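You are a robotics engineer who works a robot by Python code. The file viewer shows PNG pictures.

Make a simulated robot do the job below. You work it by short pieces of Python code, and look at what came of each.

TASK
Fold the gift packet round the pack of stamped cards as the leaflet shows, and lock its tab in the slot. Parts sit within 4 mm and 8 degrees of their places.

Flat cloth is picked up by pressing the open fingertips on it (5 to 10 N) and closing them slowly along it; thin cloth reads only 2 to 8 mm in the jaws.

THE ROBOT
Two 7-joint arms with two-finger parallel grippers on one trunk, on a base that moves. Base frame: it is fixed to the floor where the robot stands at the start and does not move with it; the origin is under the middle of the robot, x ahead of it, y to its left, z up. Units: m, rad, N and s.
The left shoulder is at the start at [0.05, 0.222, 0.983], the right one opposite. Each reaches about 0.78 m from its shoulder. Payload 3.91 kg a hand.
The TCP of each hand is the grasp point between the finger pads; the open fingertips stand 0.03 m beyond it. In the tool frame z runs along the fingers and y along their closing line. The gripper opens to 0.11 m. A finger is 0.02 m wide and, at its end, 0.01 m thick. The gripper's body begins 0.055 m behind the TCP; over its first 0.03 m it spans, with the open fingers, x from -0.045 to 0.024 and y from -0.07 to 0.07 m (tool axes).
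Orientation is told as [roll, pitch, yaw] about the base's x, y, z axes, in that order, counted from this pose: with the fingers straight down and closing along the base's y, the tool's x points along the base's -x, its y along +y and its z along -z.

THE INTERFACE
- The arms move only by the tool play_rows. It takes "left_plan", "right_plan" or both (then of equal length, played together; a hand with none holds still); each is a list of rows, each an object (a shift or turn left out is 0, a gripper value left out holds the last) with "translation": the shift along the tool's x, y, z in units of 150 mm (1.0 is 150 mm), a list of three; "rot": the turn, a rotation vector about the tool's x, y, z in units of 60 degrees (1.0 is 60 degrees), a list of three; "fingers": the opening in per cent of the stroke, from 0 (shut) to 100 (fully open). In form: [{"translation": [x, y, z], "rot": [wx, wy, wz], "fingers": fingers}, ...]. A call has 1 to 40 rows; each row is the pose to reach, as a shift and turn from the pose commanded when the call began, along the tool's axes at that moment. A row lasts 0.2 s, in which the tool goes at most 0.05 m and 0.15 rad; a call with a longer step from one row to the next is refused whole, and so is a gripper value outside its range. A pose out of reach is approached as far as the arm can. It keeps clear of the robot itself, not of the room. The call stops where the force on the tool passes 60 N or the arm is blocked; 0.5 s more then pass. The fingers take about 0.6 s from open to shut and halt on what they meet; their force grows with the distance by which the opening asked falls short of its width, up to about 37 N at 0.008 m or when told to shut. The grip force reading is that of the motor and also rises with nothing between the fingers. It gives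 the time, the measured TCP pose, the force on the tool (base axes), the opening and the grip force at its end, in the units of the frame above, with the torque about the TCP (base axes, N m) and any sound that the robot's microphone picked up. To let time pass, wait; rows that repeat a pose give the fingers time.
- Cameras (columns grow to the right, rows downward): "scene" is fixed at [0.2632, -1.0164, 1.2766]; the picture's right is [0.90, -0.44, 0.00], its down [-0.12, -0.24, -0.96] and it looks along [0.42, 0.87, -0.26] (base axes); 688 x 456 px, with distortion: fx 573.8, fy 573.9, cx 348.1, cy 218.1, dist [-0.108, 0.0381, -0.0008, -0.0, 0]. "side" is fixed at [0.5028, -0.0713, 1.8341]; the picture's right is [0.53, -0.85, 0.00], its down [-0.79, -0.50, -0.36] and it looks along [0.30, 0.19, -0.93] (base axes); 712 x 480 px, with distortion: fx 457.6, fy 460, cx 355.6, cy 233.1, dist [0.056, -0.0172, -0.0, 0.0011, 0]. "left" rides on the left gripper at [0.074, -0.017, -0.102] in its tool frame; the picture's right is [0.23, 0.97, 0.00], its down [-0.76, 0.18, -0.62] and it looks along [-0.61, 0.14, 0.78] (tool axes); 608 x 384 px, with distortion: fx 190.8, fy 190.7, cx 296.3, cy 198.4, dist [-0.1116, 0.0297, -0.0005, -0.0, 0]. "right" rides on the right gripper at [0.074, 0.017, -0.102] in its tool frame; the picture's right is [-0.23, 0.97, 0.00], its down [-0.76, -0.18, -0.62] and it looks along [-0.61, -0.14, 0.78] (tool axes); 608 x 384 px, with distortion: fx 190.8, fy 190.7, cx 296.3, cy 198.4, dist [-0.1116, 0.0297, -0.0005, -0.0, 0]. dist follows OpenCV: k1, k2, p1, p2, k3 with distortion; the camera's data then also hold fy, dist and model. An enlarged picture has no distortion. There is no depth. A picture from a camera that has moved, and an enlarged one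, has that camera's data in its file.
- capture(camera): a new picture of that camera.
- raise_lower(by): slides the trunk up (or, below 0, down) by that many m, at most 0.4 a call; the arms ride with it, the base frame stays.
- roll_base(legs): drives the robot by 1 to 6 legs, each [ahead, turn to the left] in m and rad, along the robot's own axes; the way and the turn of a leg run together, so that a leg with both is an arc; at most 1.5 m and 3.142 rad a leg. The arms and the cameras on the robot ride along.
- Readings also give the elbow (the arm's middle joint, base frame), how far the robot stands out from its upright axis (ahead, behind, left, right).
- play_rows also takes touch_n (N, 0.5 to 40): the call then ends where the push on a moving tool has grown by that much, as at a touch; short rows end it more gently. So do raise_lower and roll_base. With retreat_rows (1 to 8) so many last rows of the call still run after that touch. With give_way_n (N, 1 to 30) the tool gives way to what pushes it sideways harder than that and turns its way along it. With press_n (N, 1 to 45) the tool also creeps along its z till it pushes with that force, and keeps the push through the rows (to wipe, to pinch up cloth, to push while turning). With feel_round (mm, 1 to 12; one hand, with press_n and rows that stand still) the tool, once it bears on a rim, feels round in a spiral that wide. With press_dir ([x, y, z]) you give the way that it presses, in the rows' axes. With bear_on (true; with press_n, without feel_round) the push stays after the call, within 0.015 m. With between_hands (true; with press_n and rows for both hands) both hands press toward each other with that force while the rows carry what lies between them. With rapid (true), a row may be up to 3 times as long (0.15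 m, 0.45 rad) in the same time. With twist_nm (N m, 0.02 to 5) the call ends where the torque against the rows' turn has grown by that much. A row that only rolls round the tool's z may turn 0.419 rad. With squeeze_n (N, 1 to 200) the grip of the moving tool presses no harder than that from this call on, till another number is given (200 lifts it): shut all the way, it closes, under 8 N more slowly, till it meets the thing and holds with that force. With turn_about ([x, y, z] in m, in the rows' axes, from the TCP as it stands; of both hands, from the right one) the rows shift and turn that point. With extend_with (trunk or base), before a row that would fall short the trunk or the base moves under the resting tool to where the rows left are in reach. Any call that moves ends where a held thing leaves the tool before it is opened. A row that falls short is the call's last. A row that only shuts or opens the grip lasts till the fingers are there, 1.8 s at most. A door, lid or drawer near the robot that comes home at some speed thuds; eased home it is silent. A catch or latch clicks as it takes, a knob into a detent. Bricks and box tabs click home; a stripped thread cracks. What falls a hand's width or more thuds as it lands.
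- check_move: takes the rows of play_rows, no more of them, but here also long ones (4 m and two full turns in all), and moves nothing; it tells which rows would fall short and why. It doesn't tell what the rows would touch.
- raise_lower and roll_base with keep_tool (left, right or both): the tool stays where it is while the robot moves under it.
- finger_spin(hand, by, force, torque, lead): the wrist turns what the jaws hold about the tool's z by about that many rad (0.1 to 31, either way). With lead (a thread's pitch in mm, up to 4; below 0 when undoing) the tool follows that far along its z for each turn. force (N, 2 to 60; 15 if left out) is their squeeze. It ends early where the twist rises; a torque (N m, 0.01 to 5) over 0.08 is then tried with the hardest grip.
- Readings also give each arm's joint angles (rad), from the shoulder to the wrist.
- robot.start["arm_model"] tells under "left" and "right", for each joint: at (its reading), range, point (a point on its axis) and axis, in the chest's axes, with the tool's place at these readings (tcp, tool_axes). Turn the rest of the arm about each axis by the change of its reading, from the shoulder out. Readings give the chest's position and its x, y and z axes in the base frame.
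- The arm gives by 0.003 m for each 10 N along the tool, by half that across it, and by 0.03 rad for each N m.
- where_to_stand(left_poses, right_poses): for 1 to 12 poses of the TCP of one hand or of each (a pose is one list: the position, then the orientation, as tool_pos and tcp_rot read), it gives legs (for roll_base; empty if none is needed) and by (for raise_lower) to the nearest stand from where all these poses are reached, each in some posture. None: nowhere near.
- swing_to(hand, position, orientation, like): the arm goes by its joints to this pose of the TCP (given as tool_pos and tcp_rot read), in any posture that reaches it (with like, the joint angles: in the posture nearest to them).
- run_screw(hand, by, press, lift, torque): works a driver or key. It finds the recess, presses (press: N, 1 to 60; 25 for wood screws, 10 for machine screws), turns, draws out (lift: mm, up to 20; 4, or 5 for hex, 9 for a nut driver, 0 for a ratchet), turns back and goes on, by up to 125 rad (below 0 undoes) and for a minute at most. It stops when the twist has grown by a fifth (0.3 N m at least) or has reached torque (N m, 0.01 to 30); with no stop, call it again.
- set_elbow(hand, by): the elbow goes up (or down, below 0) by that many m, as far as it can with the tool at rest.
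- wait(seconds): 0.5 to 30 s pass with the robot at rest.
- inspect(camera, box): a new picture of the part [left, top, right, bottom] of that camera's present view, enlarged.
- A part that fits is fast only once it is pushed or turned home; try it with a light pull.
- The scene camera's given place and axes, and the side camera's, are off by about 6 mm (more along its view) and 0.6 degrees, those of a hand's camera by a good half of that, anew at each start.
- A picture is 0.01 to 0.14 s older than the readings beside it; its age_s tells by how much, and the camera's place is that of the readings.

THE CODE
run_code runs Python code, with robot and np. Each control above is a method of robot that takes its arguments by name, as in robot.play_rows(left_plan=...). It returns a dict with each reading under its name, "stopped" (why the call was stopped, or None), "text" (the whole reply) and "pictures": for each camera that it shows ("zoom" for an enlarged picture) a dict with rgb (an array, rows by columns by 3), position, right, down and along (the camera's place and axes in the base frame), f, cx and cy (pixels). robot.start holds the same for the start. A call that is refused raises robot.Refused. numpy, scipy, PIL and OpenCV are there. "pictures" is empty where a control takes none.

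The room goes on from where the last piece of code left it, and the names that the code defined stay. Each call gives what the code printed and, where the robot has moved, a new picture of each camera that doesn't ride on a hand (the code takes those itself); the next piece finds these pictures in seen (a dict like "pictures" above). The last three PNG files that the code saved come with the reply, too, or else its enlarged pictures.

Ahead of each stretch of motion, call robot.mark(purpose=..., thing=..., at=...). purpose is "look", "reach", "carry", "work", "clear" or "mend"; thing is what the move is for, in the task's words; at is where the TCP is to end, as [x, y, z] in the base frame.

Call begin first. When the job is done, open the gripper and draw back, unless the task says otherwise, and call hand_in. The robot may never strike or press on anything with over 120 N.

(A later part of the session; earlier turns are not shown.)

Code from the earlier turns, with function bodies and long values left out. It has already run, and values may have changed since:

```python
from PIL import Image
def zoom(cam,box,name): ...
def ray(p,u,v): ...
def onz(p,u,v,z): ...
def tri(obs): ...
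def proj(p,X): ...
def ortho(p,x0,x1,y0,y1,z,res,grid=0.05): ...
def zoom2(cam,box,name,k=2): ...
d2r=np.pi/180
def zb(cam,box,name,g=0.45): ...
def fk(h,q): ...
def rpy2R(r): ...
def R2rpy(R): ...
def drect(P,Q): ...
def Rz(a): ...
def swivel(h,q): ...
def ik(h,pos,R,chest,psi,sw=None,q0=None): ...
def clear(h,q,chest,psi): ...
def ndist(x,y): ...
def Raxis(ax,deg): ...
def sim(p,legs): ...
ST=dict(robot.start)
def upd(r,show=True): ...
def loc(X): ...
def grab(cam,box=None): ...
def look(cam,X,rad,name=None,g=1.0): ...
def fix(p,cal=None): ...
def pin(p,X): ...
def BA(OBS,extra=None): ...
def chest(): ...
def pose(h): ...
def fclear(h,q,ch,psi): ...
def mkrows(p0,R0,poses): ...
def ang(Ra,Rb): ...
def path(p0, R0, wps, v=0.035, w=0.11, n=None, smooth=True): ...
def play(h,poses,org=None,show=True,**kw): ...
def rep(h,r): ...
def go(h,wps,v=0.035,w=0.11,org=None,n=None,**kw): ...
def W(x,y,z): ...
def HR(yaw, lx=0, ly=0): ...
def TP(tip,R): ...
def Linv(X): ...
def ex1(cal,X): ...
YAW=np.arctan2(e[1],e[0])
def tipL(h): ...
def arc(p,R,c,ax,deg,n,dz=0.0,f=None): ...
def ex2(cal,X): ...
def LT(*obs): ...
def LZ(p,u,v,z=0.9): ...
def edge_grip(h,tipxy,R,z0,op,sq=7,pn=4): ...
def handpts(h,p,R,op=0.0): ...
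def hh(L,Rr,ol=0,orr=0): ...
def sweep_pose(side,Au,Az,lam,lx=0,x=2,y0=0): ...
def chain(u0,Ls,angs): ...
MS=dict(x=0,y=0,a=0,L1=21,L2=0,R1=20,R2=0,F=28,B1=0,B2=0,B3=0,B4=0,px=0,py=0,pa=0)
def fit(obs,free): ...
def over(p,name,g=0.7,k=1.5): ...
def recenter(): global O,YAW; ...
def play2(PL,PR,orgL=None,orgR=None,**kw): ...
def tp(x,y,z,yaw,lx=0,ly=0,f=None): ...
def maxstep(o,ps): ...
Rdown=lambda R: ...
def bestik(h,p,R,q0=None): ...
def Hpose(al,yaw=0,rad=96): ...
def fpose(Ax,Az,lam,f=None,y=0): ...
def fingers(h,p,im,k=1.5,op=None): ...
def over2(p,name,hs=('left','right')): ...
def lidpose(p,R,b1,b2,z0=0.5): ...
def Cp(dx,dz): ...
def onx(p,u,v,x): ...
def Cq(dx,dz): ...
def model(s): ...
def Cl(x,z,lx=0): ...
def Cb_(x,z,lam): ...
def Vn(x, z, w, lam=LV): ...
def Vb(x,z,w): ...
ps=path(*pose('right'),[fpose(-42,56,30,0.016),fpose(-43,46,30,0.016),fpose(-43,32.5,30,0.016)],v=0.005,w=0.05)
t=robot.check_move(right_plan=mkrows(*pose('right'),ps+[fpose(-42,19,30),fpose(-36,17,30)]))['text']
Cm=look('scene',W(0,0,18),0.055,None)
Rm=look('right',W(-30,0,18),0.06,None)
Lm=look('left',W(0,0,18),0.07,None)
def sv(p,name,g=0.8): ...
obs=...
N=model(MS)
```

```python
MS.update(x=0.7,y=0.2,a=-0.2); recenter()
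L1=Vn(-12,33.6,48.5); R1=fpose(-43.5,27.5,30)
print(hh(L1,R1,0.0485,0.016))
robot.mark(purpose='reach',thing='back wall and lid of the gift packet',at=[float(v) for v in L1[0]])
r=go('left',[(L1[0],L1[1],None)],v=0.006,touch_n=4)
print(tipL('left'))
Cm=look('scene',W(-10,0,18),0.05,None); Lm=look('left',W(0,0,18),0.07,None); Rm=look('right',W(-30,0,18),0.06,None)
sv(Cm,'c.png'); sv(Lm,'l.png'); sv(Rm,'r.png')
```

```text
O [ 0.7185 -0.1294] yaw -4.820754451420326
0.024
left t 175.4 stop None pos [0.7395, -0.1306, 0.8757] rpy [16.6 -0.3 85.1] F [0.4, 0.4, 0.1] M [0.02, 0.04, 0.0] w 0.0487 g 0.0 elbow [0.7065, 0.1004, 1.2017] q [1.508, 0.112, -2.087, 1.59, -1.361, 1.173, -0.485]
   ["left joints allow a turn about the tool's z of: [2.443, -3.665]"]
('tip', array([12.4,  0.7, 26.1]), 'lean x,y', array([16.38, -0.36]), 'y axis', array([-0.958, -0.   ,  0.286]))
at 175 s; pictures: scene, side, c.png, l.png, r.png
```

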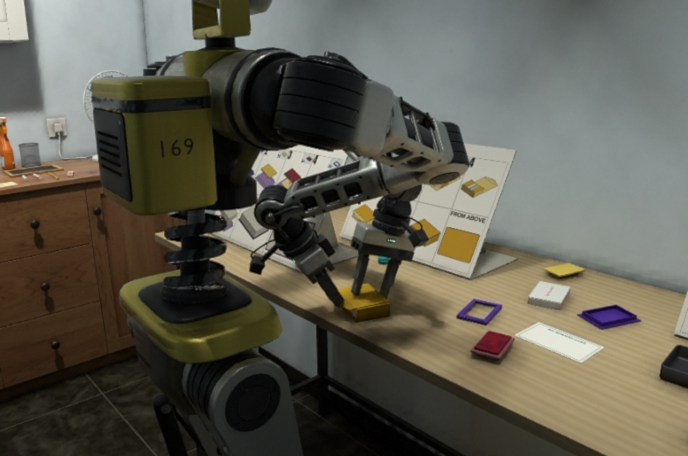

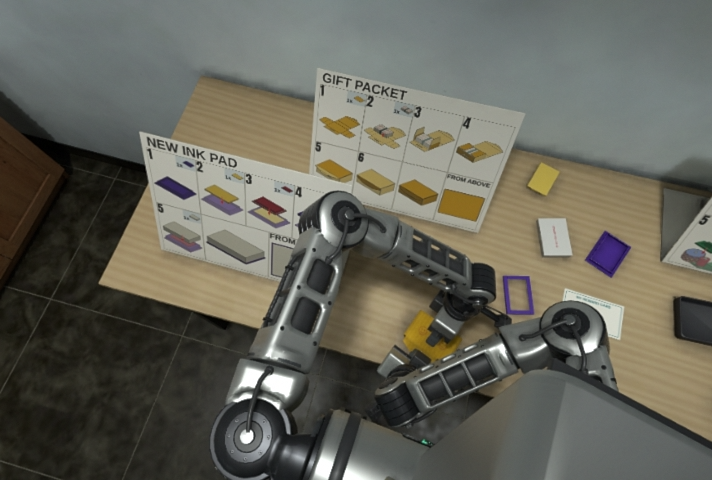

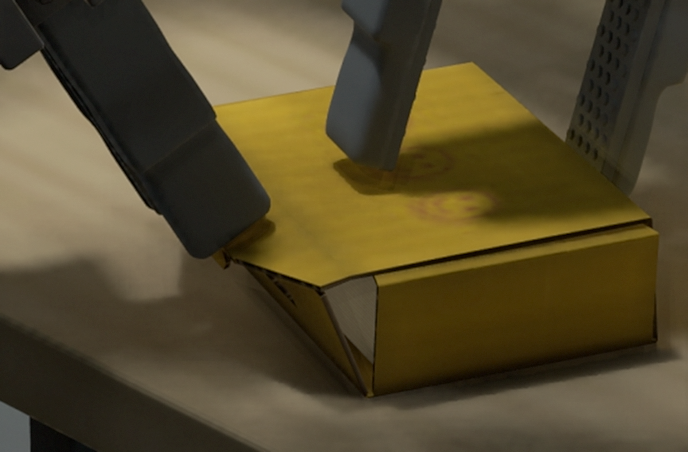

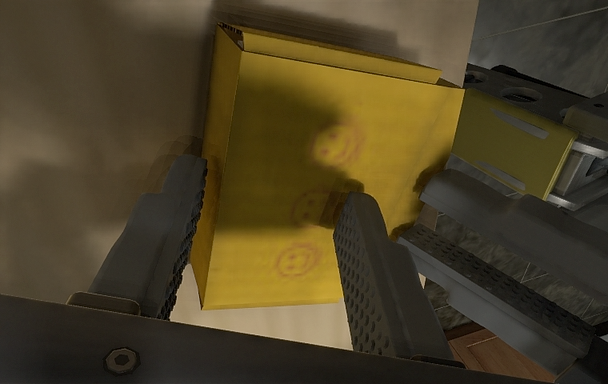

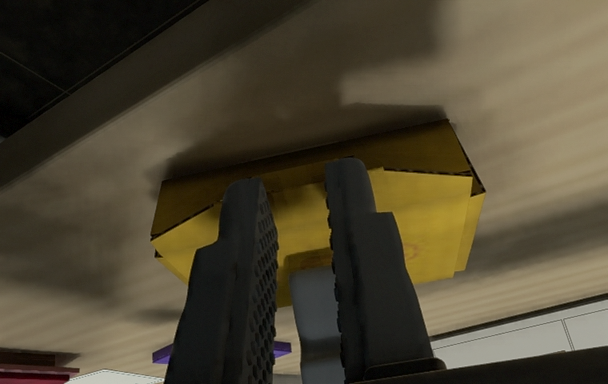

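```python
R1=fpose(-43.5,26.8,30)
robot.mark(purpose='work',thing='lip of the gift packet',at=[float(v) for v in R1[0]])
r=go('right',[(R1[0],R1[1],None)],v=0.002,touch_n=10)
print(tipL('right'),tipL('left'),ST['left_contact_force'])
def snaps():
    global Cm,Lm,Rm
    Cm=look('scene',W(-12,-10,18),0.04,None); Lm=look('left',W(-10,0,18),0.07,None); Rm=look('right',W(-30,0,18),0.055,None)
    sv(Cm,'c.png',0.65); sv(Lm,'l.png'); sv(Rm,'r.png',0.65)
snaps()
```

```text
right t 176.5 stop None pos [0.6513, -0.1237, 0.8695] rpy [  0.  -30.   -4.8] F [-1.9, 0.1, 2.0] M [0.07, -0.02, 0.02] w 0.0154 g 0.1 elbow [0.7696, -0.2878, 1.1317] q [1.269, -0.19, -2.133, 1.953, -2.316, 1.702, -0.508]
   ["right joints allow a turn about the tool's z of: [4.014, -2.618]"]
('tip', array([-52.5,   0. ,  22.6]), 'lean x,y', array([-28.62,  -0.03]), 'y axis', array([-0.001,  1.   ,  0.   ])) ('tip', array([12.4,  0.7, 26.1]), 'lean x,y', array([16.38, -0.36]), 'y axis', array([-0.958, -0.   ,  0.286])) [-0.5, -0.4, -0.6]
at 176 s; pictures: scene, side, c.png, l.png, r.png
```

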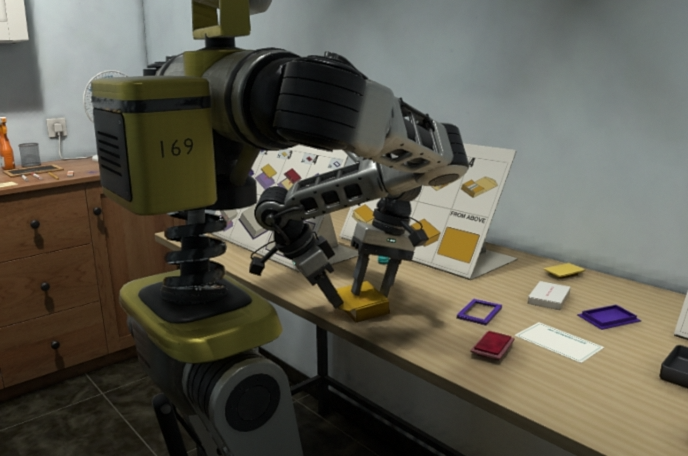

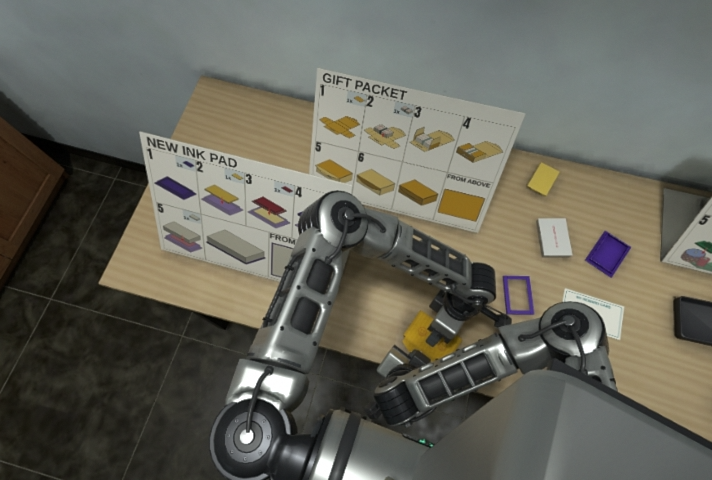

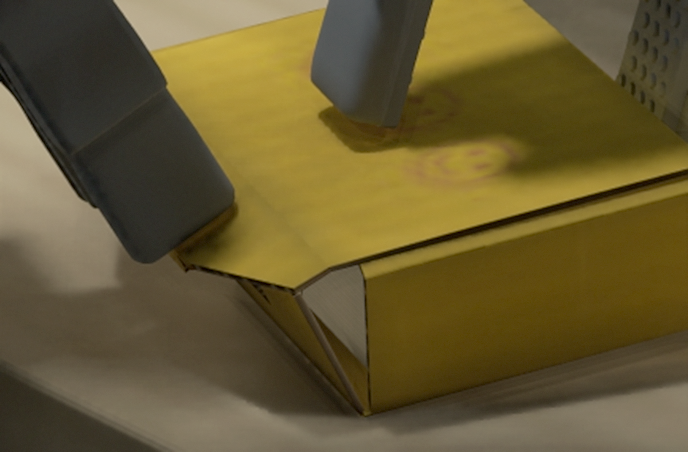

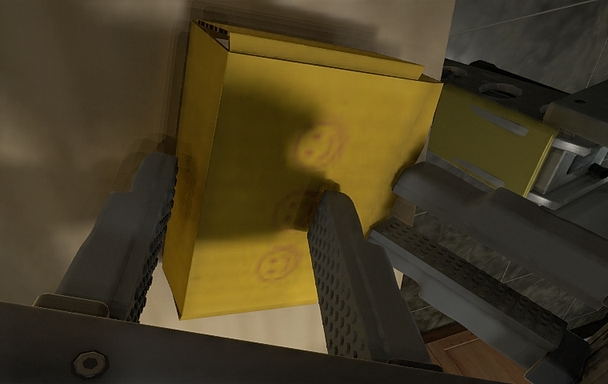

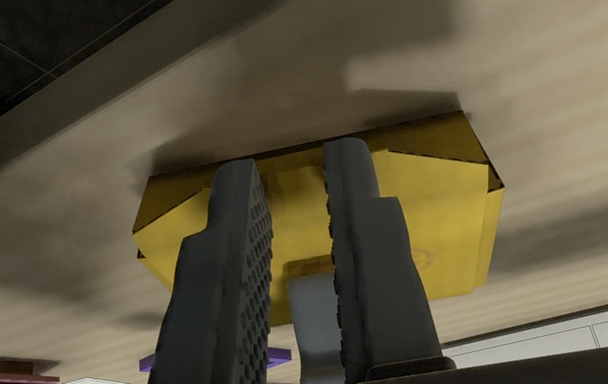

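```python
MS.update(B3=30)
obs=[('RhF',Cm,368,414),('RkF',Cm,363,268),('BlR',Cm,329,269),('BcR',Cm,296,289),('FtR',Cm,299,294),('BeR',Cm,188,266),
('BkR',Lm,228,51),('BhR',Lm,192,23),('BkL',Lm,180,319),('RkF',Lm,423,67),('BcR',Lm,443,84),
('FhR',Rm,149,177),('FhL',Rm,463,110),('BcL',Rm,489,166),('BcR',Rm,133,234),('BeL',Rm,387,150),('LkF',Rm,504,187)]
fit(obs,['x','y','a','R1','L1','F','B1','B2','B3'])
over2(Cm,'c.png'); over2(Rm,'r.png')
N=model(MS); print({k:N[k].round(1) for k in ['BkR','BlR','BcR','BeR','BtR','FtR','Fs0R','Fs1R','RkF','LkF']})
```

```text
{'x': -0.4, 'y': 1.1, 'a': 0.5, 'R1': 81.2, 'L1': 77.6, 'F': 64.2, 'B1': 96.1, 'B2': 84.9, 'B3': 21.5} res mm [0.3 2.6 1.2 0.4 0.9 1.7 1.  1.2 3.6 1.6 2.1 0.6 1.  1.8 1.1 0.6 0.1]
{'BkR': array([ 30.4, -46.5,  29.1]), 'BlR': array([-38.3, -47.1,  27.9]), 'BcR': array([-45.7, -47.2,  24.8]), 'BeR': array([-54.2, -23.4,  21.3]), 'BtR': array([-51.6, -11.6,  14.9]), 'FtR': array([-45.4, -47.2,  25. ]), 'Fs0R': array([-37.3, -16.7,   7.9]), 'Fs1R': array([-39.6, -16.7,  12.6]), 'RkF': array([-32.8, -51.6,  27.2]), 'LkF': array([-33.7,  54.9,  26.9])}
at 176 s; pictures: c.png, r.png
```

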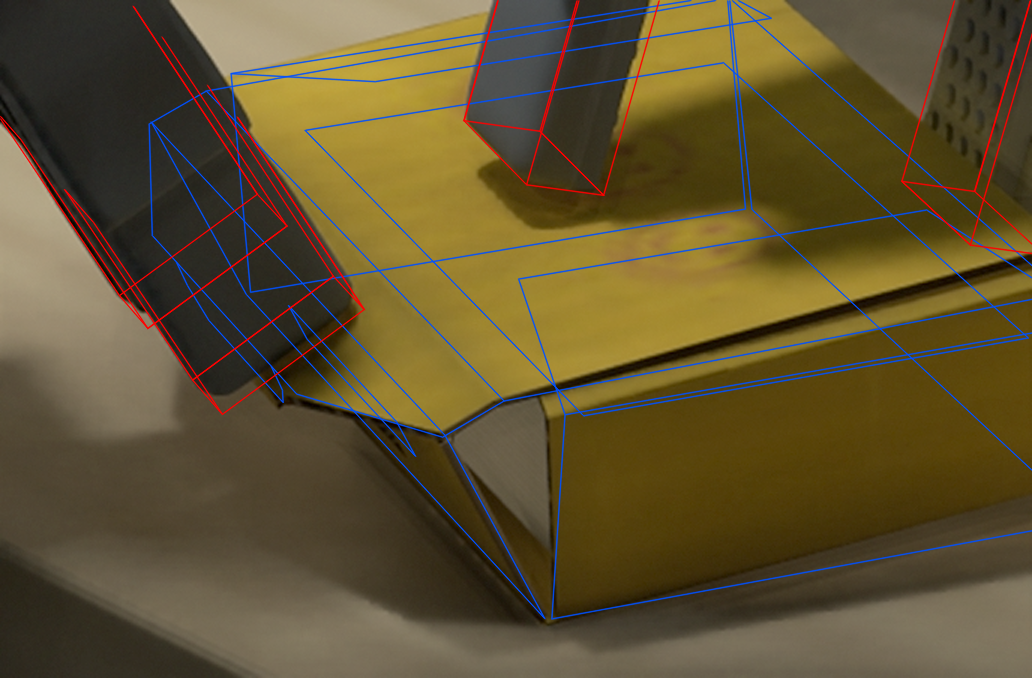

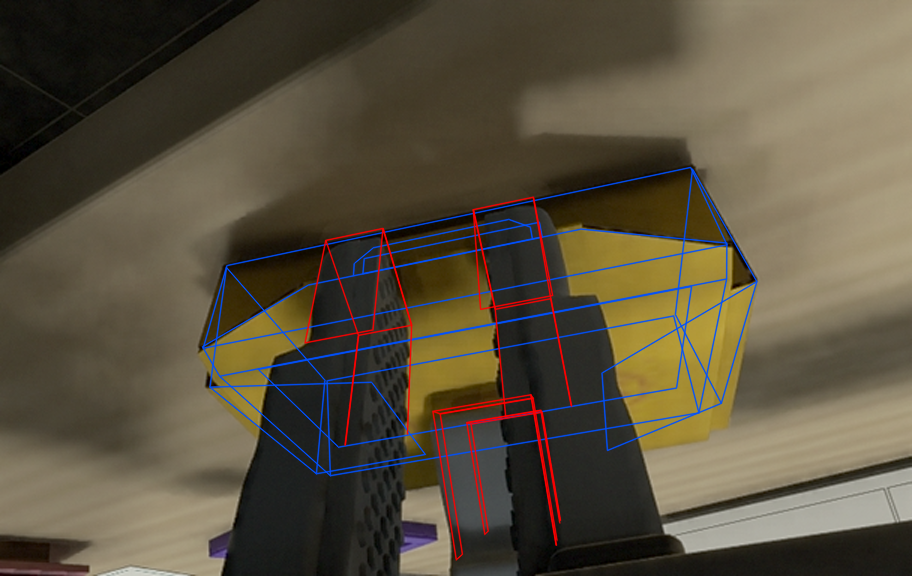

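```python
Cn=look('scene',W(0,-10,18),0.05,None); sv(Cn,'c.png',0.65)
MS.update(pit=5)
fit(obs,['x','y','a','R1','L1','F','B1','B2','B3','pit'])
over2(Cn,'c2.png'); over2(Lm,'l.png')
N=model(MS); print({k:N[k].round(1) for k in ['BhR','BkR','BlR','BcR','BeR','BtR','FtR','Fs0R','Fs1R','RkF','LkF']})
```

```text
{'x': 0.5, 'y': 0.8, 'a': 0.1, 'R1': 81.4, 'L1': 77.3, 'F': 65.5, 'B1': 94.8, 'B2': 86.2, 'B3': 19.0, 'pit': 2.5} res mm [0.6 2.2 1.2 0.4 0.6 1.9 1.4 1.3 1.9 1.9 1.9 0.7 1.6 1.8 1.1 0.8 0.1]
{'BhR': array([ 34. , -47. ,   3.4]), 'BkR': array([ 30.4, -47. ,  32. ]), 'BlR': array([-38.2, -47.2,  27.8]), 'BcR': array([-45.6, -47.2,  24.7]), 'BeR': array([-54. , -23.4,  21.3]), 'BtR': array([-51.3, -11.7,  14.8]), 'FtR': array([-45.2, -47.2,  24.7]), 'Fs0R': array([-36.7, -16.8,   7.8]), 'Fs1R': array([-39.1, -16.8,  12.4]), 'RkF': array([-33.4, -51.7,  27.2]), 'LkF': array([-33.6,  54.9,  26.8])}
at 176 s; pictures: c.png, c2.png, l.png
```

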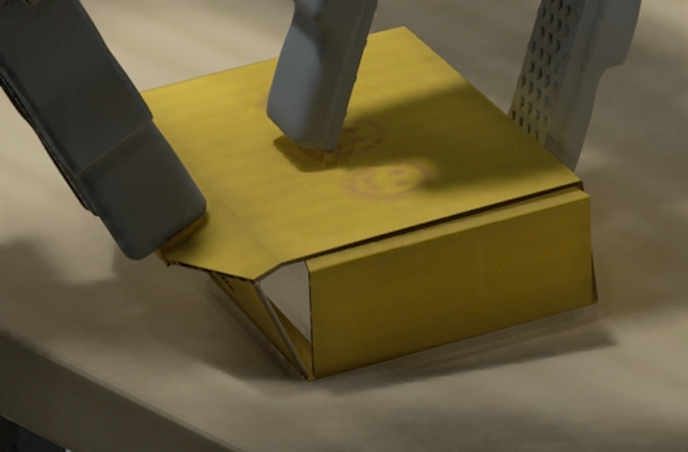

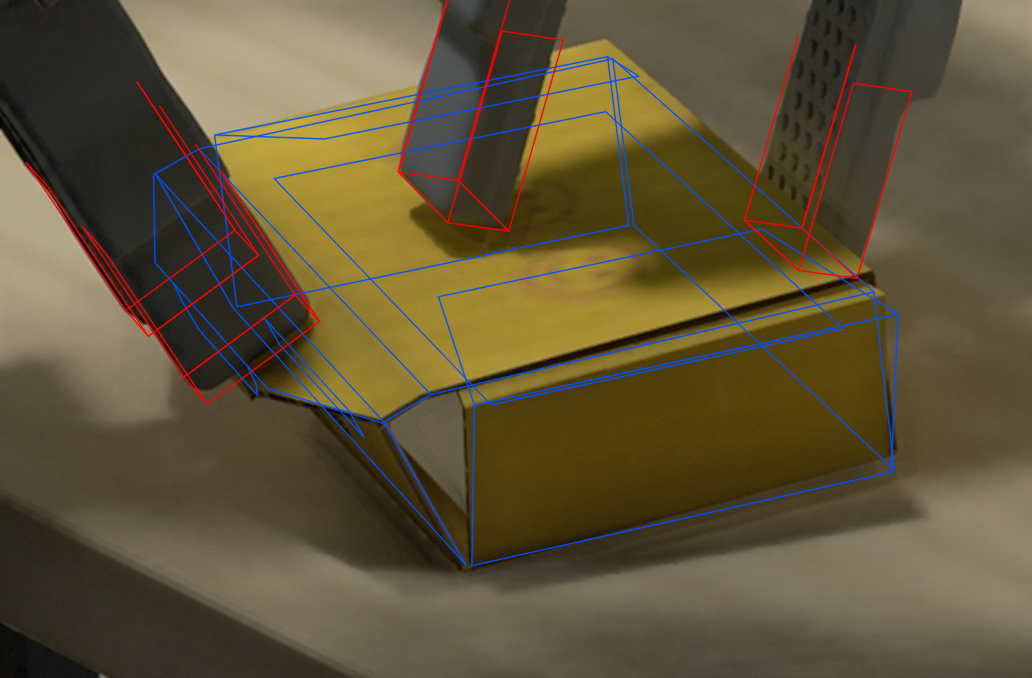

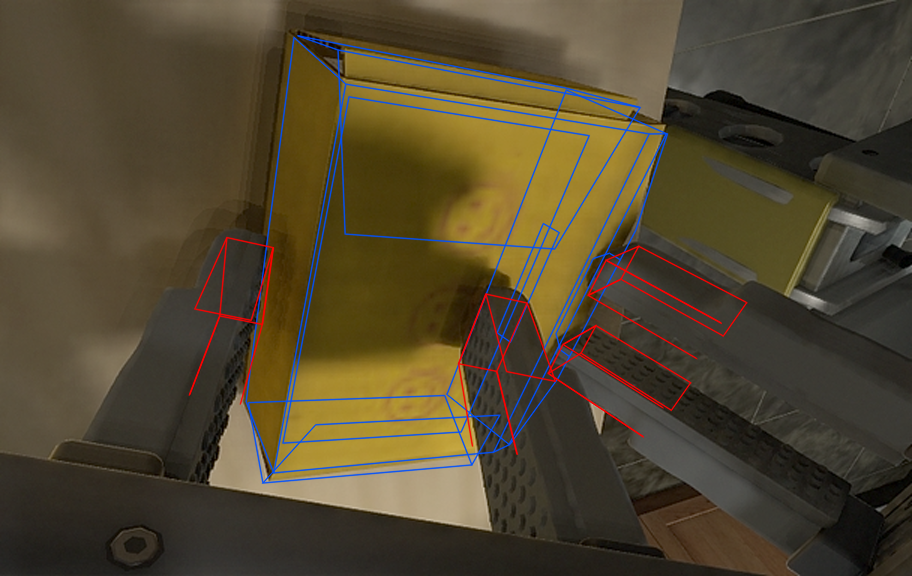

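```python
obs2=obs+[('RhB',Cn,593,303),('BhR',Cn,597,300),('BkR',Cn,582,182),('BkL',Cn,405,27),('RkB',Cn,590,195),('RhF',Cn,313,378),('FhR',Cn,308,379)]
fit(obs2,['x','y','a','R1','L1','F','B1','B2','B3','pit'])
over2(Cn,'c2.png')
N=model(MS); print({k:N[k].round(1) for k in ['BhR','BkR','BlR','BcR','BeR','BtR','FtR','Fs0R','Fs1R','RkF','LkF']})
```

```text
{'x': 0.7, 'y': 0.7, 'a': 0.1, 'R1': 82.3, 'L1': 77.5, 'F': 67.2, 'B1': 92.9, 'B2': 88.0, 'B3': 16.8, 'pit': 4.5} res mm [0.8 1.6 1.4 0.4 0.5 2.  2.3 2.  1.2 2.7 1.8 0.7 1.9 1.8 1.  0.9 0.3 0.4 0.7 0.5 0.9 1.2 0.6 0.9]
{'BhR': array([ 34.1, -47.2,   5.8]), 'BkR': array([ 30.3, -47.2,  34.4]), 'BlR': array([-38.1, -47.3,  27.8]), 'BcR': array([-45.5, -47.3,  24.7]), 'BeR': array([-53.9, -23.5,  21.3]), 'BtR': array([-51.2, -11.8,  14.8]), 'FtR': array([-45.2, -47.3,  24.7]), 'Fs0R': array([-36.6, -16.9,   7.8]), 'Fs1R': array([-38.9, -16.9,  12.4]), 'RkF': array([-34.1, -51.3,  27.2]), 'LkF': array([-34.3,  54.7,  26.8])}
at 176 s; pictures: c2.png
```

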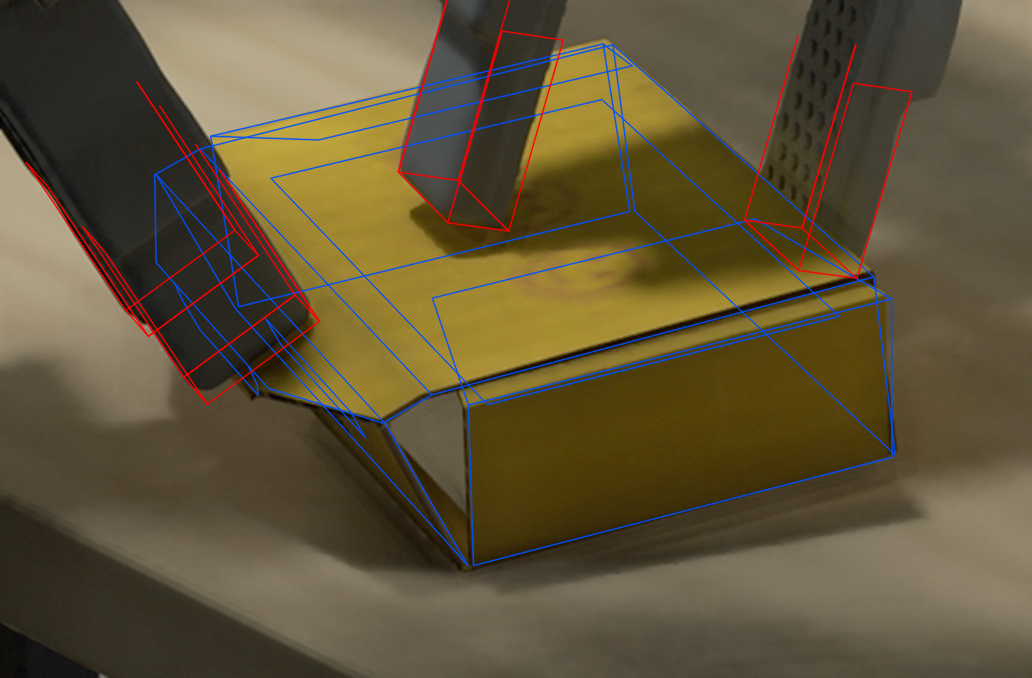

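```python
R1=fpose(-48.0,26.0,30)
robot.mark(purpose='work',thing='lip of the gift packet',at=[float(v) for v in R1[0]])
r=go('right',[(R1[0],R1[1],None)],v=0.002,touch_n=8)
def Aof():
    t=tipL('right'); lam=np.arcsin(-t[3][0]*d2r); return (t[1][[0,2]]+10*np.array([np.cos(lam),np.sin(lam)])).round(1)
print(tipL('right'),Aof(),tipL('left'),ST['left_contact_force'])
def snaps():
    global Cm,Lm,Rm
    Cm=look('scene',W(-5,-10,18),0.045,None); Lm=look('left',W(-10,0,18),0.07,None); Rm=look('right',W(-30,0,18),0.055,None)
    sv(Cm,'c.png',0.65); sv(Lm,'l.png'); sv(Rm,'r.png',0.65)
snaps()
```

```text
right t 177.3 stop None pos [0.6495, -0.1231, 0.8687] rpy [  0.1 -30.2  -4.8] F [-0.2, 0.1, 2.4] M [0.04, -0.03, 0.0] w 0.0155 g 0.0 elbow [0.7642, -0.2864, 1.1318] q [1.262, -0.199, -2.14, 1.95, -2.32, 1.707, -0.497]
   ["right joints allow a turn about the tool's z of: [4.014, -0.175]"]
('tip', array([-54.2,   0.5,  21.9]), 'lean x,y', array([-28.82,  -0.12]), 'y axis', array([-0.001,  1.   ,  0.002])) [-45.6  26.9] ('tip', array([12.1,  0.7, 26.4]), 'lean x,y', array([16.44, -0.36]), 'y axis', array([-0.958, -0.   ,  0.287])) [-0.9, 0.5, 1.6]
at 177 s; pictures: scene, side, c.png, l.png, r.png
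```

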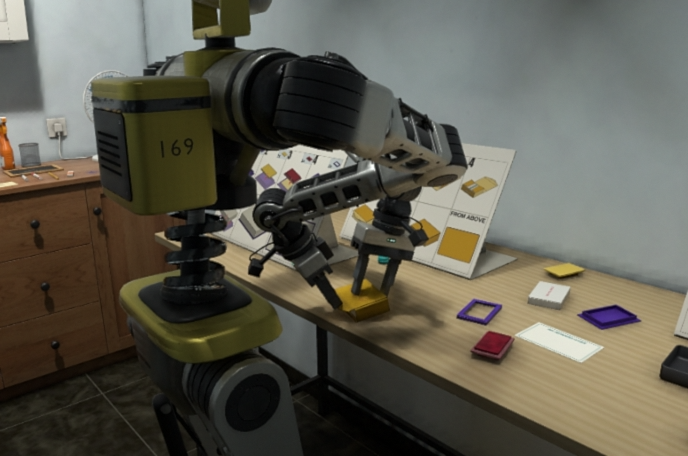

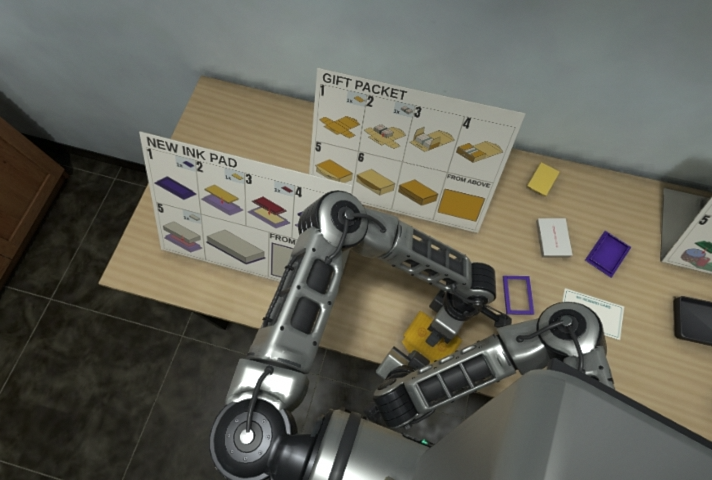

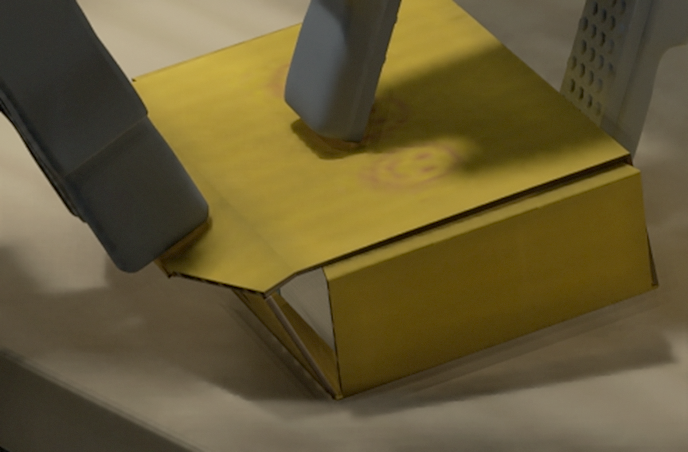

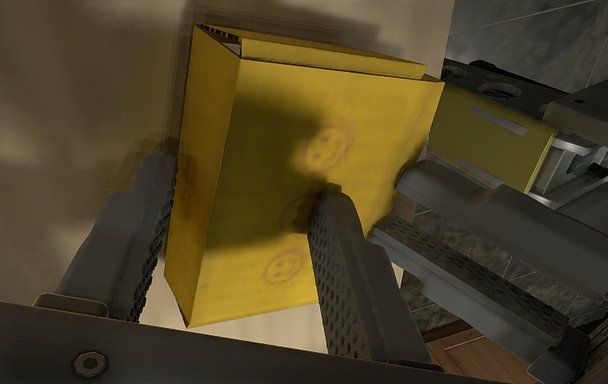

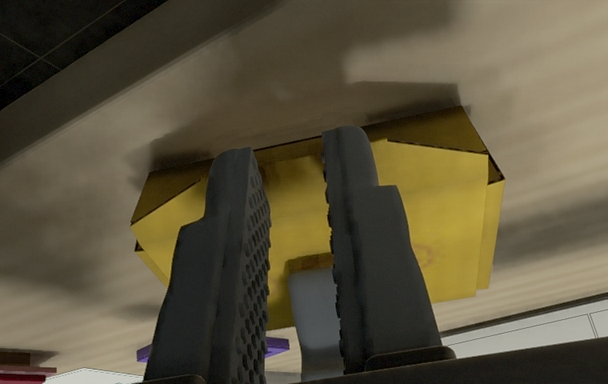

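```python
obs=[('RhF',Cm,343,396),('FhR',Cm,337,398),('RhB',Cm,654,288),('BhR',Cm,658,284),('RkB',Cm,640,173),('RkF',Cm,327,271),('BkR',Cm,630,155),('BlR',Cm,296,273),('BcR',Cm,265,294),('FtR',Cm,268,298),('BeR',Cm,171,272),
('BkR',Lm,240,57),('BhR',Lm,195,25),('BkL',Lm,188,328),('RkF',Lm,427,66),('BcR',Lm,445,83),
('FhR',Rm,149,173),('FhL',Rm,460,106),('BcL',Rm,489,155),('BcR',Rm,131,226),('BeL',Rm,388,140),('LkF',Rm,505,178)]
fit(obs,['x','y','a','R1','L1','F','B1','B2','B3','pit'])
over2(Cm,'c2.png')
N=model(MS); print({k:N[k].round(1) for k in ['BhR','BkR','BlR','BcR','BeR','BtR','FtR','Fs0R','Fs1R','RkF','LkF']})
Cz=look('scene',W(-46,-25,22),0.018,None); sv(Cz,'cz.png',0.5)
```

```text
{'x': 1.1, 'y': 0.8, 'a': 0.2, 'R1': 81.1, 'L1': 75.4, 'F': 66.7, 'B1': 93.4, 'B2': 88.0, 'B3': 14.1, 'pit': 8.8} res mm [0.2 0.6 0.6 1.1 1.2 1.7 0.8 0.9 0.5 0.5 1.6 2.8 2.3 1.2 2.2 1.7 1.4 2.7 2.2 0.5 2.  1.2]
{'BhR': array([ 34. , -47. ,  10.8]), 'BkR': array([ 27.8, -47. ,  38.9]), 'BlR': array([-39.8, -47.3,  26.7]), 'BcR': array([-47.1, -47.3,  23.4]), 'BeR': array([-55.4, -23.5,  19.7]), 'BtR': array([-52.5, -11.7,  13.3]), 'FtR': array([-46.7, -47.3,  23.5]), 'Fs0R': array([-36.7, -16.9,   7.4]), 'Fs1R': array([-39.5, -16.9,  11.8]), 'RkF': array([-35.6, -51.8,  27. ]), 'LkF': array([-36. ,  55.7,  26.4])}
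at 177 s; pictures: c2.png, cz.png
```

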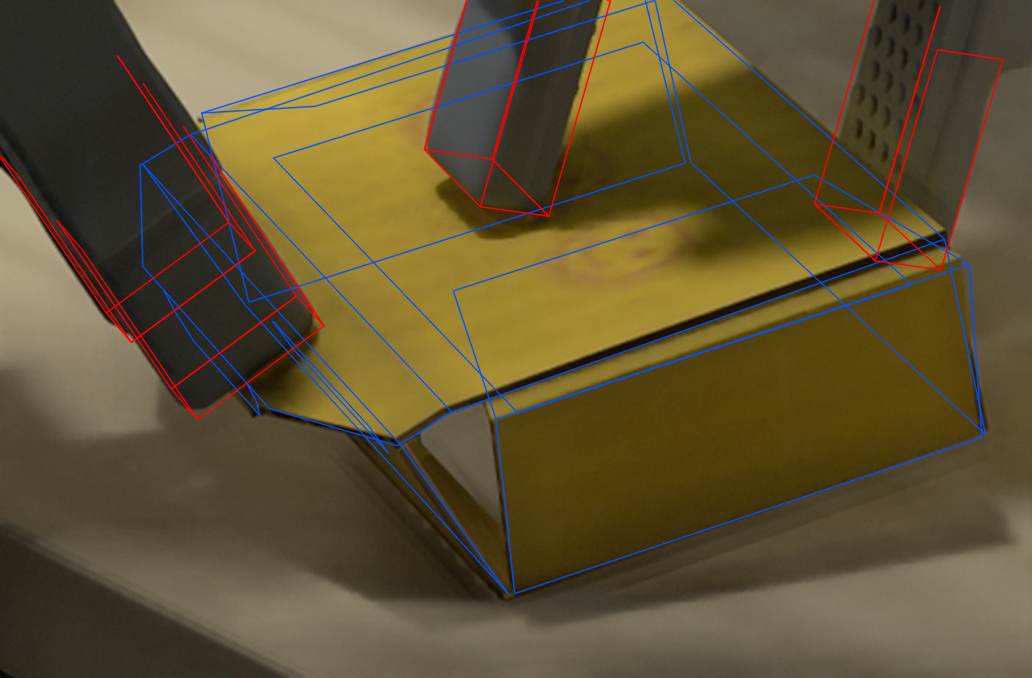

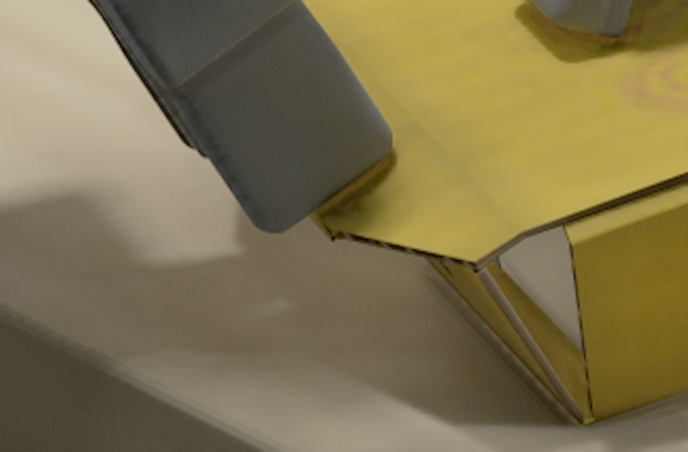

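```python
a=Aof(); R1=fpose(a[0]+4.5,a[1]+8.0,28.8+0.0)
p,R=pose('right'); tgt=p+Rz(YAW)@np.array([4.5,0,8.0])/1000
robot.mark(purpose='mend',thing='gift packet, rocked on its front edge',at=[float(v) for v in tgt])
r=go('right',[(tgt,R,None)],v=0.003)
print(tipL('right'),Aof(),tipL('left'),ST['left_contact_force'])
snaps()
```

```text
right t 178.4 stop None pos [0.6541, -0.1234, 0.8752] rpy [ -0.1 -29.9  -4.8] F [-0.9, 0.8, -0.3] M [0.0, 0.06, 0.01] w 0.0155 g 0.0 elbow [0.7674, -0.288, 1.1375] q [1.283, -0.185, -2.119, 1.967, -2.302, 1.709, -0.51]
   ["right joints allow a turn about the tool's z of: [3.84, -2.618]"]
('tip', array([-49.8,   0.5,  28.3]), 'lean x,y', array([-28.52,   0.02]), 'y axis', array([-0.001,  1.   , -0.001])) [-41.1  33.3] ('tip', array([12.8,  0.7, 26.1]), 'lean x,y', array([16.38, -0.36]), 'y axis', array([-0.958, -0.   ,  0.286])) [0.5, 0.5, -0.3]
at 178 s; pictures: scene, side, c.png, l.png, r.png
```

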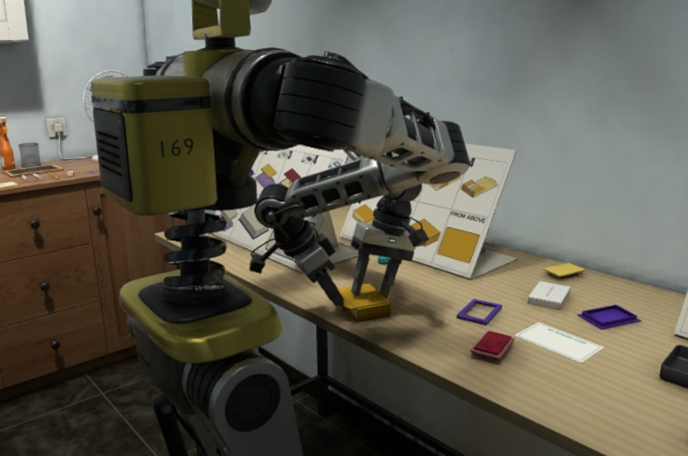

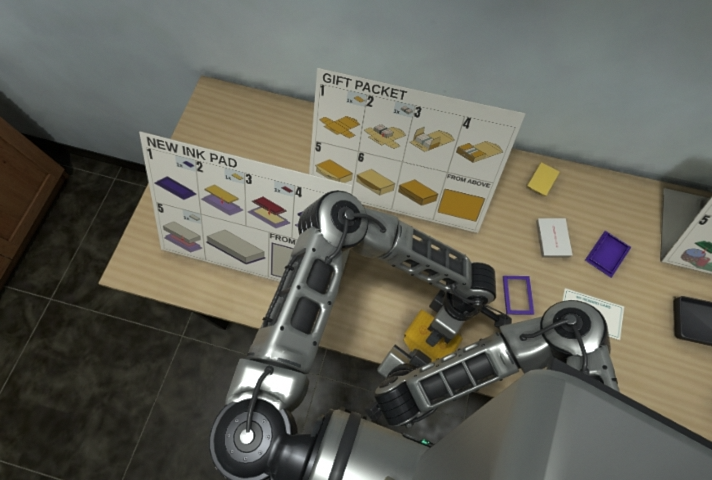

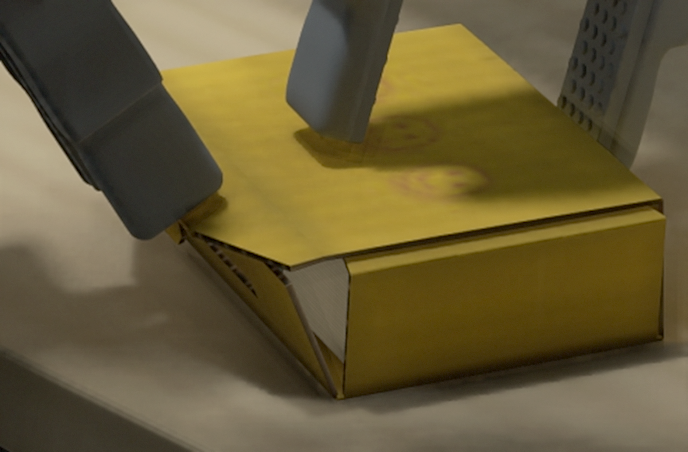

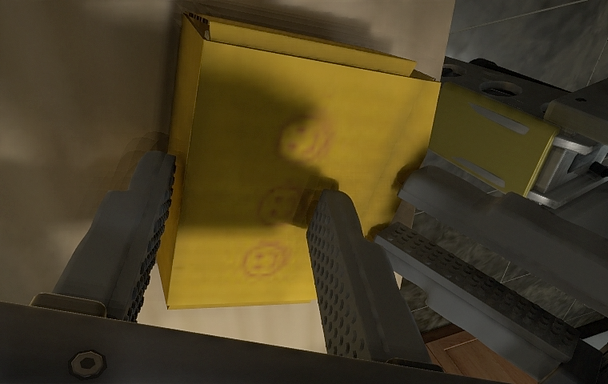

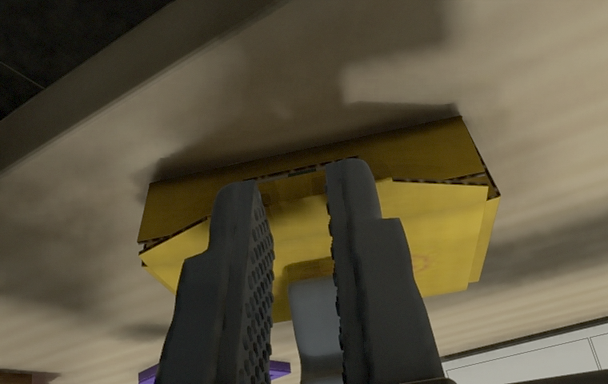

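```python
MS['pit']=0
obs=[('RhF',Cm,344,397),('FhR',Cm,338,398),('RhB',Cm,660,339),('RkB',Cm,664,216),('RkF',Cm,350,275),('BkR',Cm,662,198),('BkL',Cm,460,23),('BcR',Cm,290,265),('FtR',Cm,289,283),('BeR',Cm,188,229),
('BkR',Lm,204,40),('BkL',Lm,168,307),('RkF',Lm,417,62),('BcR',Lm,442,82),
('FhR',Rm,149,184),('FhL',Rm,460,115),('BcL',Rm,489,186),('BcR',Rm,139,254),('BeL',Rm,392,180),('LkF',Rm,501,195),('FtL',Rm,486,171),('FtR',Rm,137,243)]
fit(obs,['x','y','a','R1','L1','F','B1','B2','B3'])
over2(Cm,'c2.png')
N=model(MS); print({k:N[k].round(1) for k in ['BhR','BkR','BlR','BcR','BeR','BtR','FtR','Fs0R','Fs1R','RkF','LkF']})
print([l for l in ST['text'].split('\n')])
```

```text
{'x': 1.2, 'y': 0.6, 'a': 0.3, 'R1': 80.7, 'L1': 78.2, 'F': 68.3, 'B1': 89.9, 'B2': 89.8, 'B3': 5.6} res mm [0.2 0.6 0.2 1.5 0.5 0.4 1.  0.4 0.3 2.7 2.6 1.2 2.5 2.8 0.8 1.  1.7 0.9 0.7 1.1 1.5 0.9]
{'BhR': array([ 35. , -47.1,   0.5]), 'BkR': array([ 35.1, -47.1,  29.3]), 'BlR': array([-33.6, -47.5,  29.7]), 'BcR': array([-41.6, -47.6,  29. ]), 'BeR': array([-50.7, -23.7,  28.1]), 'BtR': array([-50.1, -12. ,  21.2]), 'FtR': array([-42.1, -47.6,  25.8]), 'Fs0R': array([-35.2, -17.1,   8.1]), 'Fs1R': array([-37.1, -17.2,  12.9]), 'RkF': array([-31.3, -52.3,  27.1]), 'LkF': array([-31.9,  54.2,  26.9])}
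['clock: 178.4', 'left_tool_pos: [0.7399, -0.1307, 0.8757]', 'left_tcp_rot: [0.29, -0.006, 1.485]', 'left_contact_force: [0.5, 0.5, -0.3]', 'left_moment: [0.02, -0.03, -0.02]', 'left_gripper_width: 0.0487', 'left_gripper_force: 0.2', 'left_joint angles: [1.508, 0.112, -2.087, 1.588, -1.361, 1.173, -0.485]', 'left_elbow: [0.7065, 0.1004, 1.2017]', 'right_tool_pos: [0.6541, -0.1234, 0.8752]', 'right_tcp_rot: [-0.001, -0.521, -0.083]', 'right_contact_force: [-0.9, 0.8, -0.3]', 'right_moment: [0.0, 0.06, 0.01]', 'right_gripper_width: 0.0155', 'right_gripper_force: 0.0', 'right_joint angles: [1.283, -0.185, -2.119, 1.967, -2.302, 1.709, -0.51]', 'right_elbow: [0.7674, -0.288, 1.1375]', "right joints allow a turn about the tool's z of: [3.84, -2.618]", 'trunk travel left (down, up): [-0.472, 0.011]', 'robot x, y, heading: [0.4181, -0.2087, 0.214]', 'stands out: [0.427, 0.293, 0.301, 0.293]', 'chest position: [0.4193, -0.208, 1.23]', 'chest axes: [[0.9768, 0.2142, 0.0], [-0.2142, 0.9768, 0.0], [0.0, 0.0, 1.0]]']
at 178 s; pictures: c2.png
```

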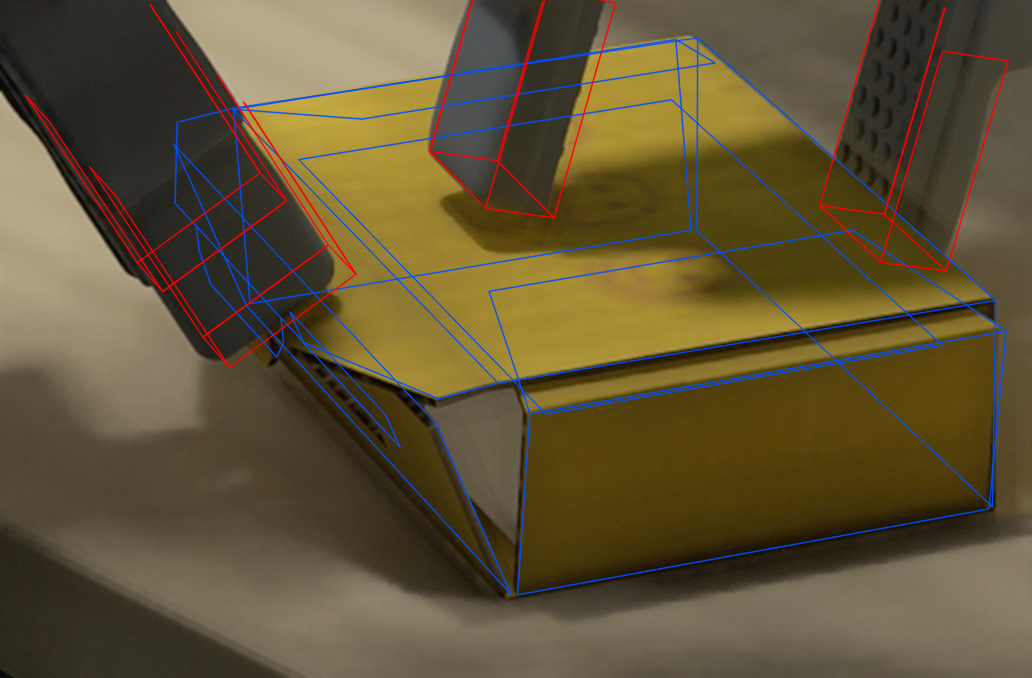

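```python
MS.update(x=1.1,y=0.4,a=0.15); recenter()
t0=tipL('left')[1]; print(t0)
rows=[tp(x,0,z,90,17,0,w/1000) for x,z,w in [(15,28,48.7),(20,30,48.7),(24,31,42),(26,31,33),(26.2,30.3,25),(26.0,29.3,21),(25.8,28.6,21),(25.8,28.4,21)]]
robot.mark(purpose='reach',thing='rear of the lid of the gift packet',at=[float(v) for v in rows[-1][0]])
r=play('left',rows); print(tipL('left'))
p,R=pose('left')
robot.mark(purpose='work',thing='hold the gift packet down',at=[float(v) for v in p-[0,0,0.002]])
r=upd(robot.play_rows(left_plan=[{}]*4,press_n=3,press_dir=Rdown(R),bear_on=True),False); rep('left',r); print(tipL('left'),Aof())
snaps()
```

```text
O [ 0.7197 -0.1291] yaw -4.670754451420326
[11.7  0.2 26.1]
left t 180.8 stop None pos [0.7521, -0.1332, 0.8769] rpy [17.3 -0.1 85. ] F [-0.3, -1.1, 0.2] M [-0.03, -0.01, 0.02] w 0.0215 g 0.1 elbow [0.7084, 0.0953, 1.1996] q [1.497, 0.098, -2.066, 1.518, -1.33, 1.206, -0.545]
   ["left joints allow a turn about the tool's z of: [2.443, -3.84]"]
('tip', array([23.8, -1.4, 27.4]), 'lean x,y', array([17.04, -0.16]), 'y axis', array([-0.955,  0.006,  0.297]))
left t 181.8 stop None pos [0.7545, -0.1329, 0.8754] rpy [17.3 -0.1 85. ] F [0.5, 0.6, 3.0] M [0.02, 0.05, 0.03] w 0.0215 g 0.2 elbow [0.707, 0.0952, 1.1973] q [1.491, 0.094, -2.07, 1.51, -1.332, 1.204, -0.548]
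   ["left joints allow a turn about the tool's z of: [2.443, -3.84]"]
('tip', array([26.1, -0.9, 25.9]), 'lean x,y', array([17.04, -0.16]), 'y axis', array([-0.955,  0.006,  0.297])) [-41.9  33.1]
at 182 s; pictures: scene, side, c.png, l.png, r.png
```

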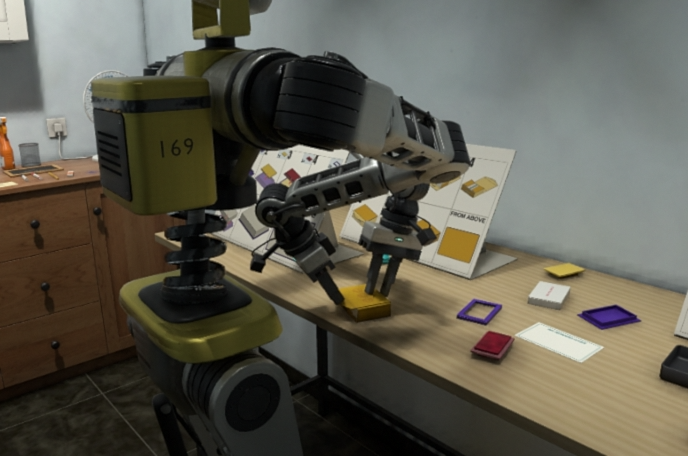

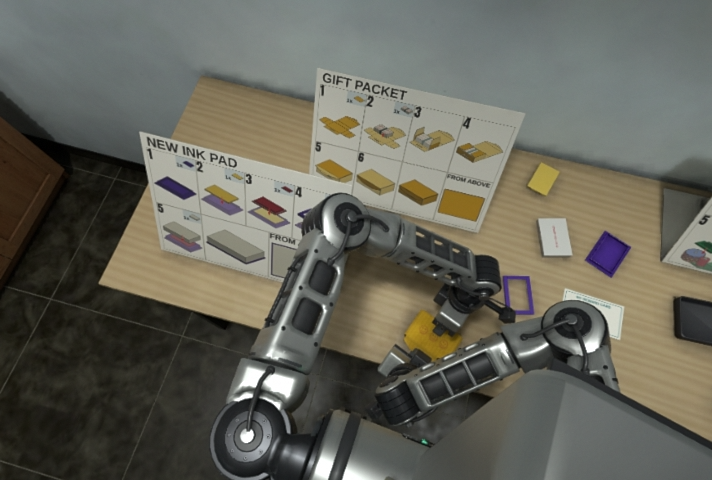

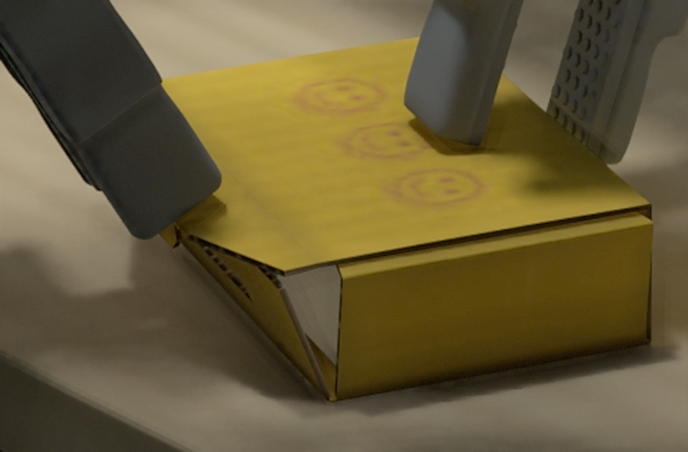

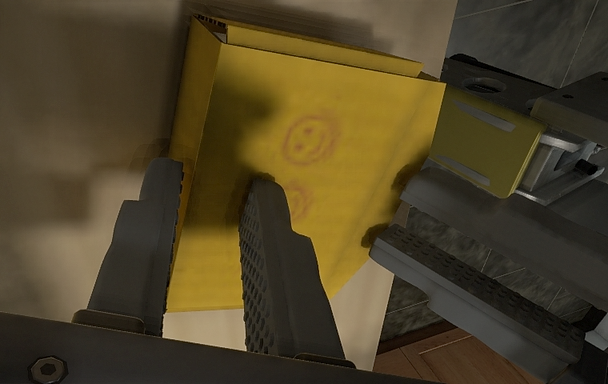

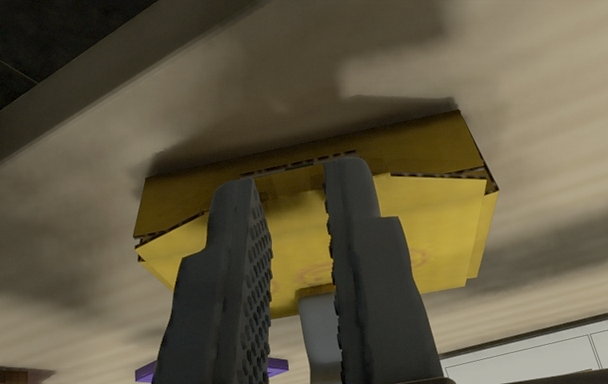

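```python
obs=[('RhF',Cm,337,399),('FhR',Cm,331,401),('RhB',Cm,648,343),('RkB',Cm,653,221),('RkF',Cm,342,280),('BkR',Cm,651,204),('BcR',Cm,284,272),('FtR',Cm,282,288),('BeR',Cm,184,231),
('FhR',Rm,146,178),('FhL',Rm,458,110),('BcL',Rm,487,180),('BcR',Rm,135,249),('BeL',Rm,389,175),('LkF',Rm,499,190),('FtL',Rm,483,166),('FtR',Rm,133,237)]
fit(obs,['x','y','a','R1','L1','F','B1','B2','B3'])
N=model(MS); print({k:N[k].round(1) for k in ['BhR','BkR','BlR','BcR','BeR','BtR','FtR']})
recenter(); print(Aof(),tipL('right'))
N=model(MS); Tx=N['BeR'][0]; print(Tx)
rows=[fpose(x,z,30) for x,z in [(-42.3,35.5),(-44,37),(-46.5,37),(-48.5,35.8),(-49.2,34),(-49.2,33)]]
robot.mark(purpose='reach',thing='end of the lip of the gift packet',at=[float(v) for v in rows[-1][0]])
r=play('right',rows); print(Aof(),tipL('right'),tipL('left'),ST['left_contact_force'])
snaps(); over2(Cm,'c2.png')
```

```text
{'x': -0.4, 'y': 0.5, 'a': 0.7, 'R1': 81.4, 'L1': 79.3, 'F': 67.0, 'B1': 90.9, 'B2': 89.0, 'B3': 4.4} res mm [0.5 0.7 1.3 0.3 0.4 1.3 0.6 0.7 1.6 1.2 0.9 1.  0.  0.8 0.3 0.6 0.3]
{'BhR': array([ 33.7, -46.9,   0.5]), 'BkR': array([ 33.3, -46.9,  29.3]), 'BlR': array([-35.4, -47.8,  29.5]), 'BcR': array([-43.4, -47.9,  28.9]), 'BeR': array([-52.6, -24.1,  28.2]), 'BtR': array([-52.3, -12.4,  21.2]), 'FtR': array([-43.9, -47.9,  25.5])}
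O [ 0.7193 -0.1285] yaw -3.945239110183994
[-41.5  33.1] ('tip', array([-50.2,   0.4,  28.1]), 'lean x,y', array([-28.61,   0.49]), 'y axis', array([ 0.016,  1.   , -0.001]))
-52.58265814877241
right t 183.2 stop None pos [0.6448, -0.1234, 0.8769] rpy [ -0.2 -30.   -4. ] F [0.0, 0.3, -1.1] M [0.04, 0.01, -0.02] w 0.0155 g 0.0 elbow [0.7642, -0.2852, 1.1368] q [1.276, -0.201, -2.126, 1.976, -2.306, 1.719, -0.499]
   ["right joints allow a turn about the tool's z of: [3.84, 0.0]"]
[-51.  35.] ('tip', array([-59.7,  -0.1,  30. ]), 'lean x,y', array([-28.62,   0.18]), 'y axis', array([ 0.002,  1.   , -0.003])) ('tip', array([26.4, -1.8, 25.8]), 'lean x,y', array([17.09, -0.38]), 'y axis', array([-0.954,  0.018,  0.298])) [0.2, 0.9, 2.8]
at 183 s; pictures: scene, side, l.png, r.png, c2.png
```

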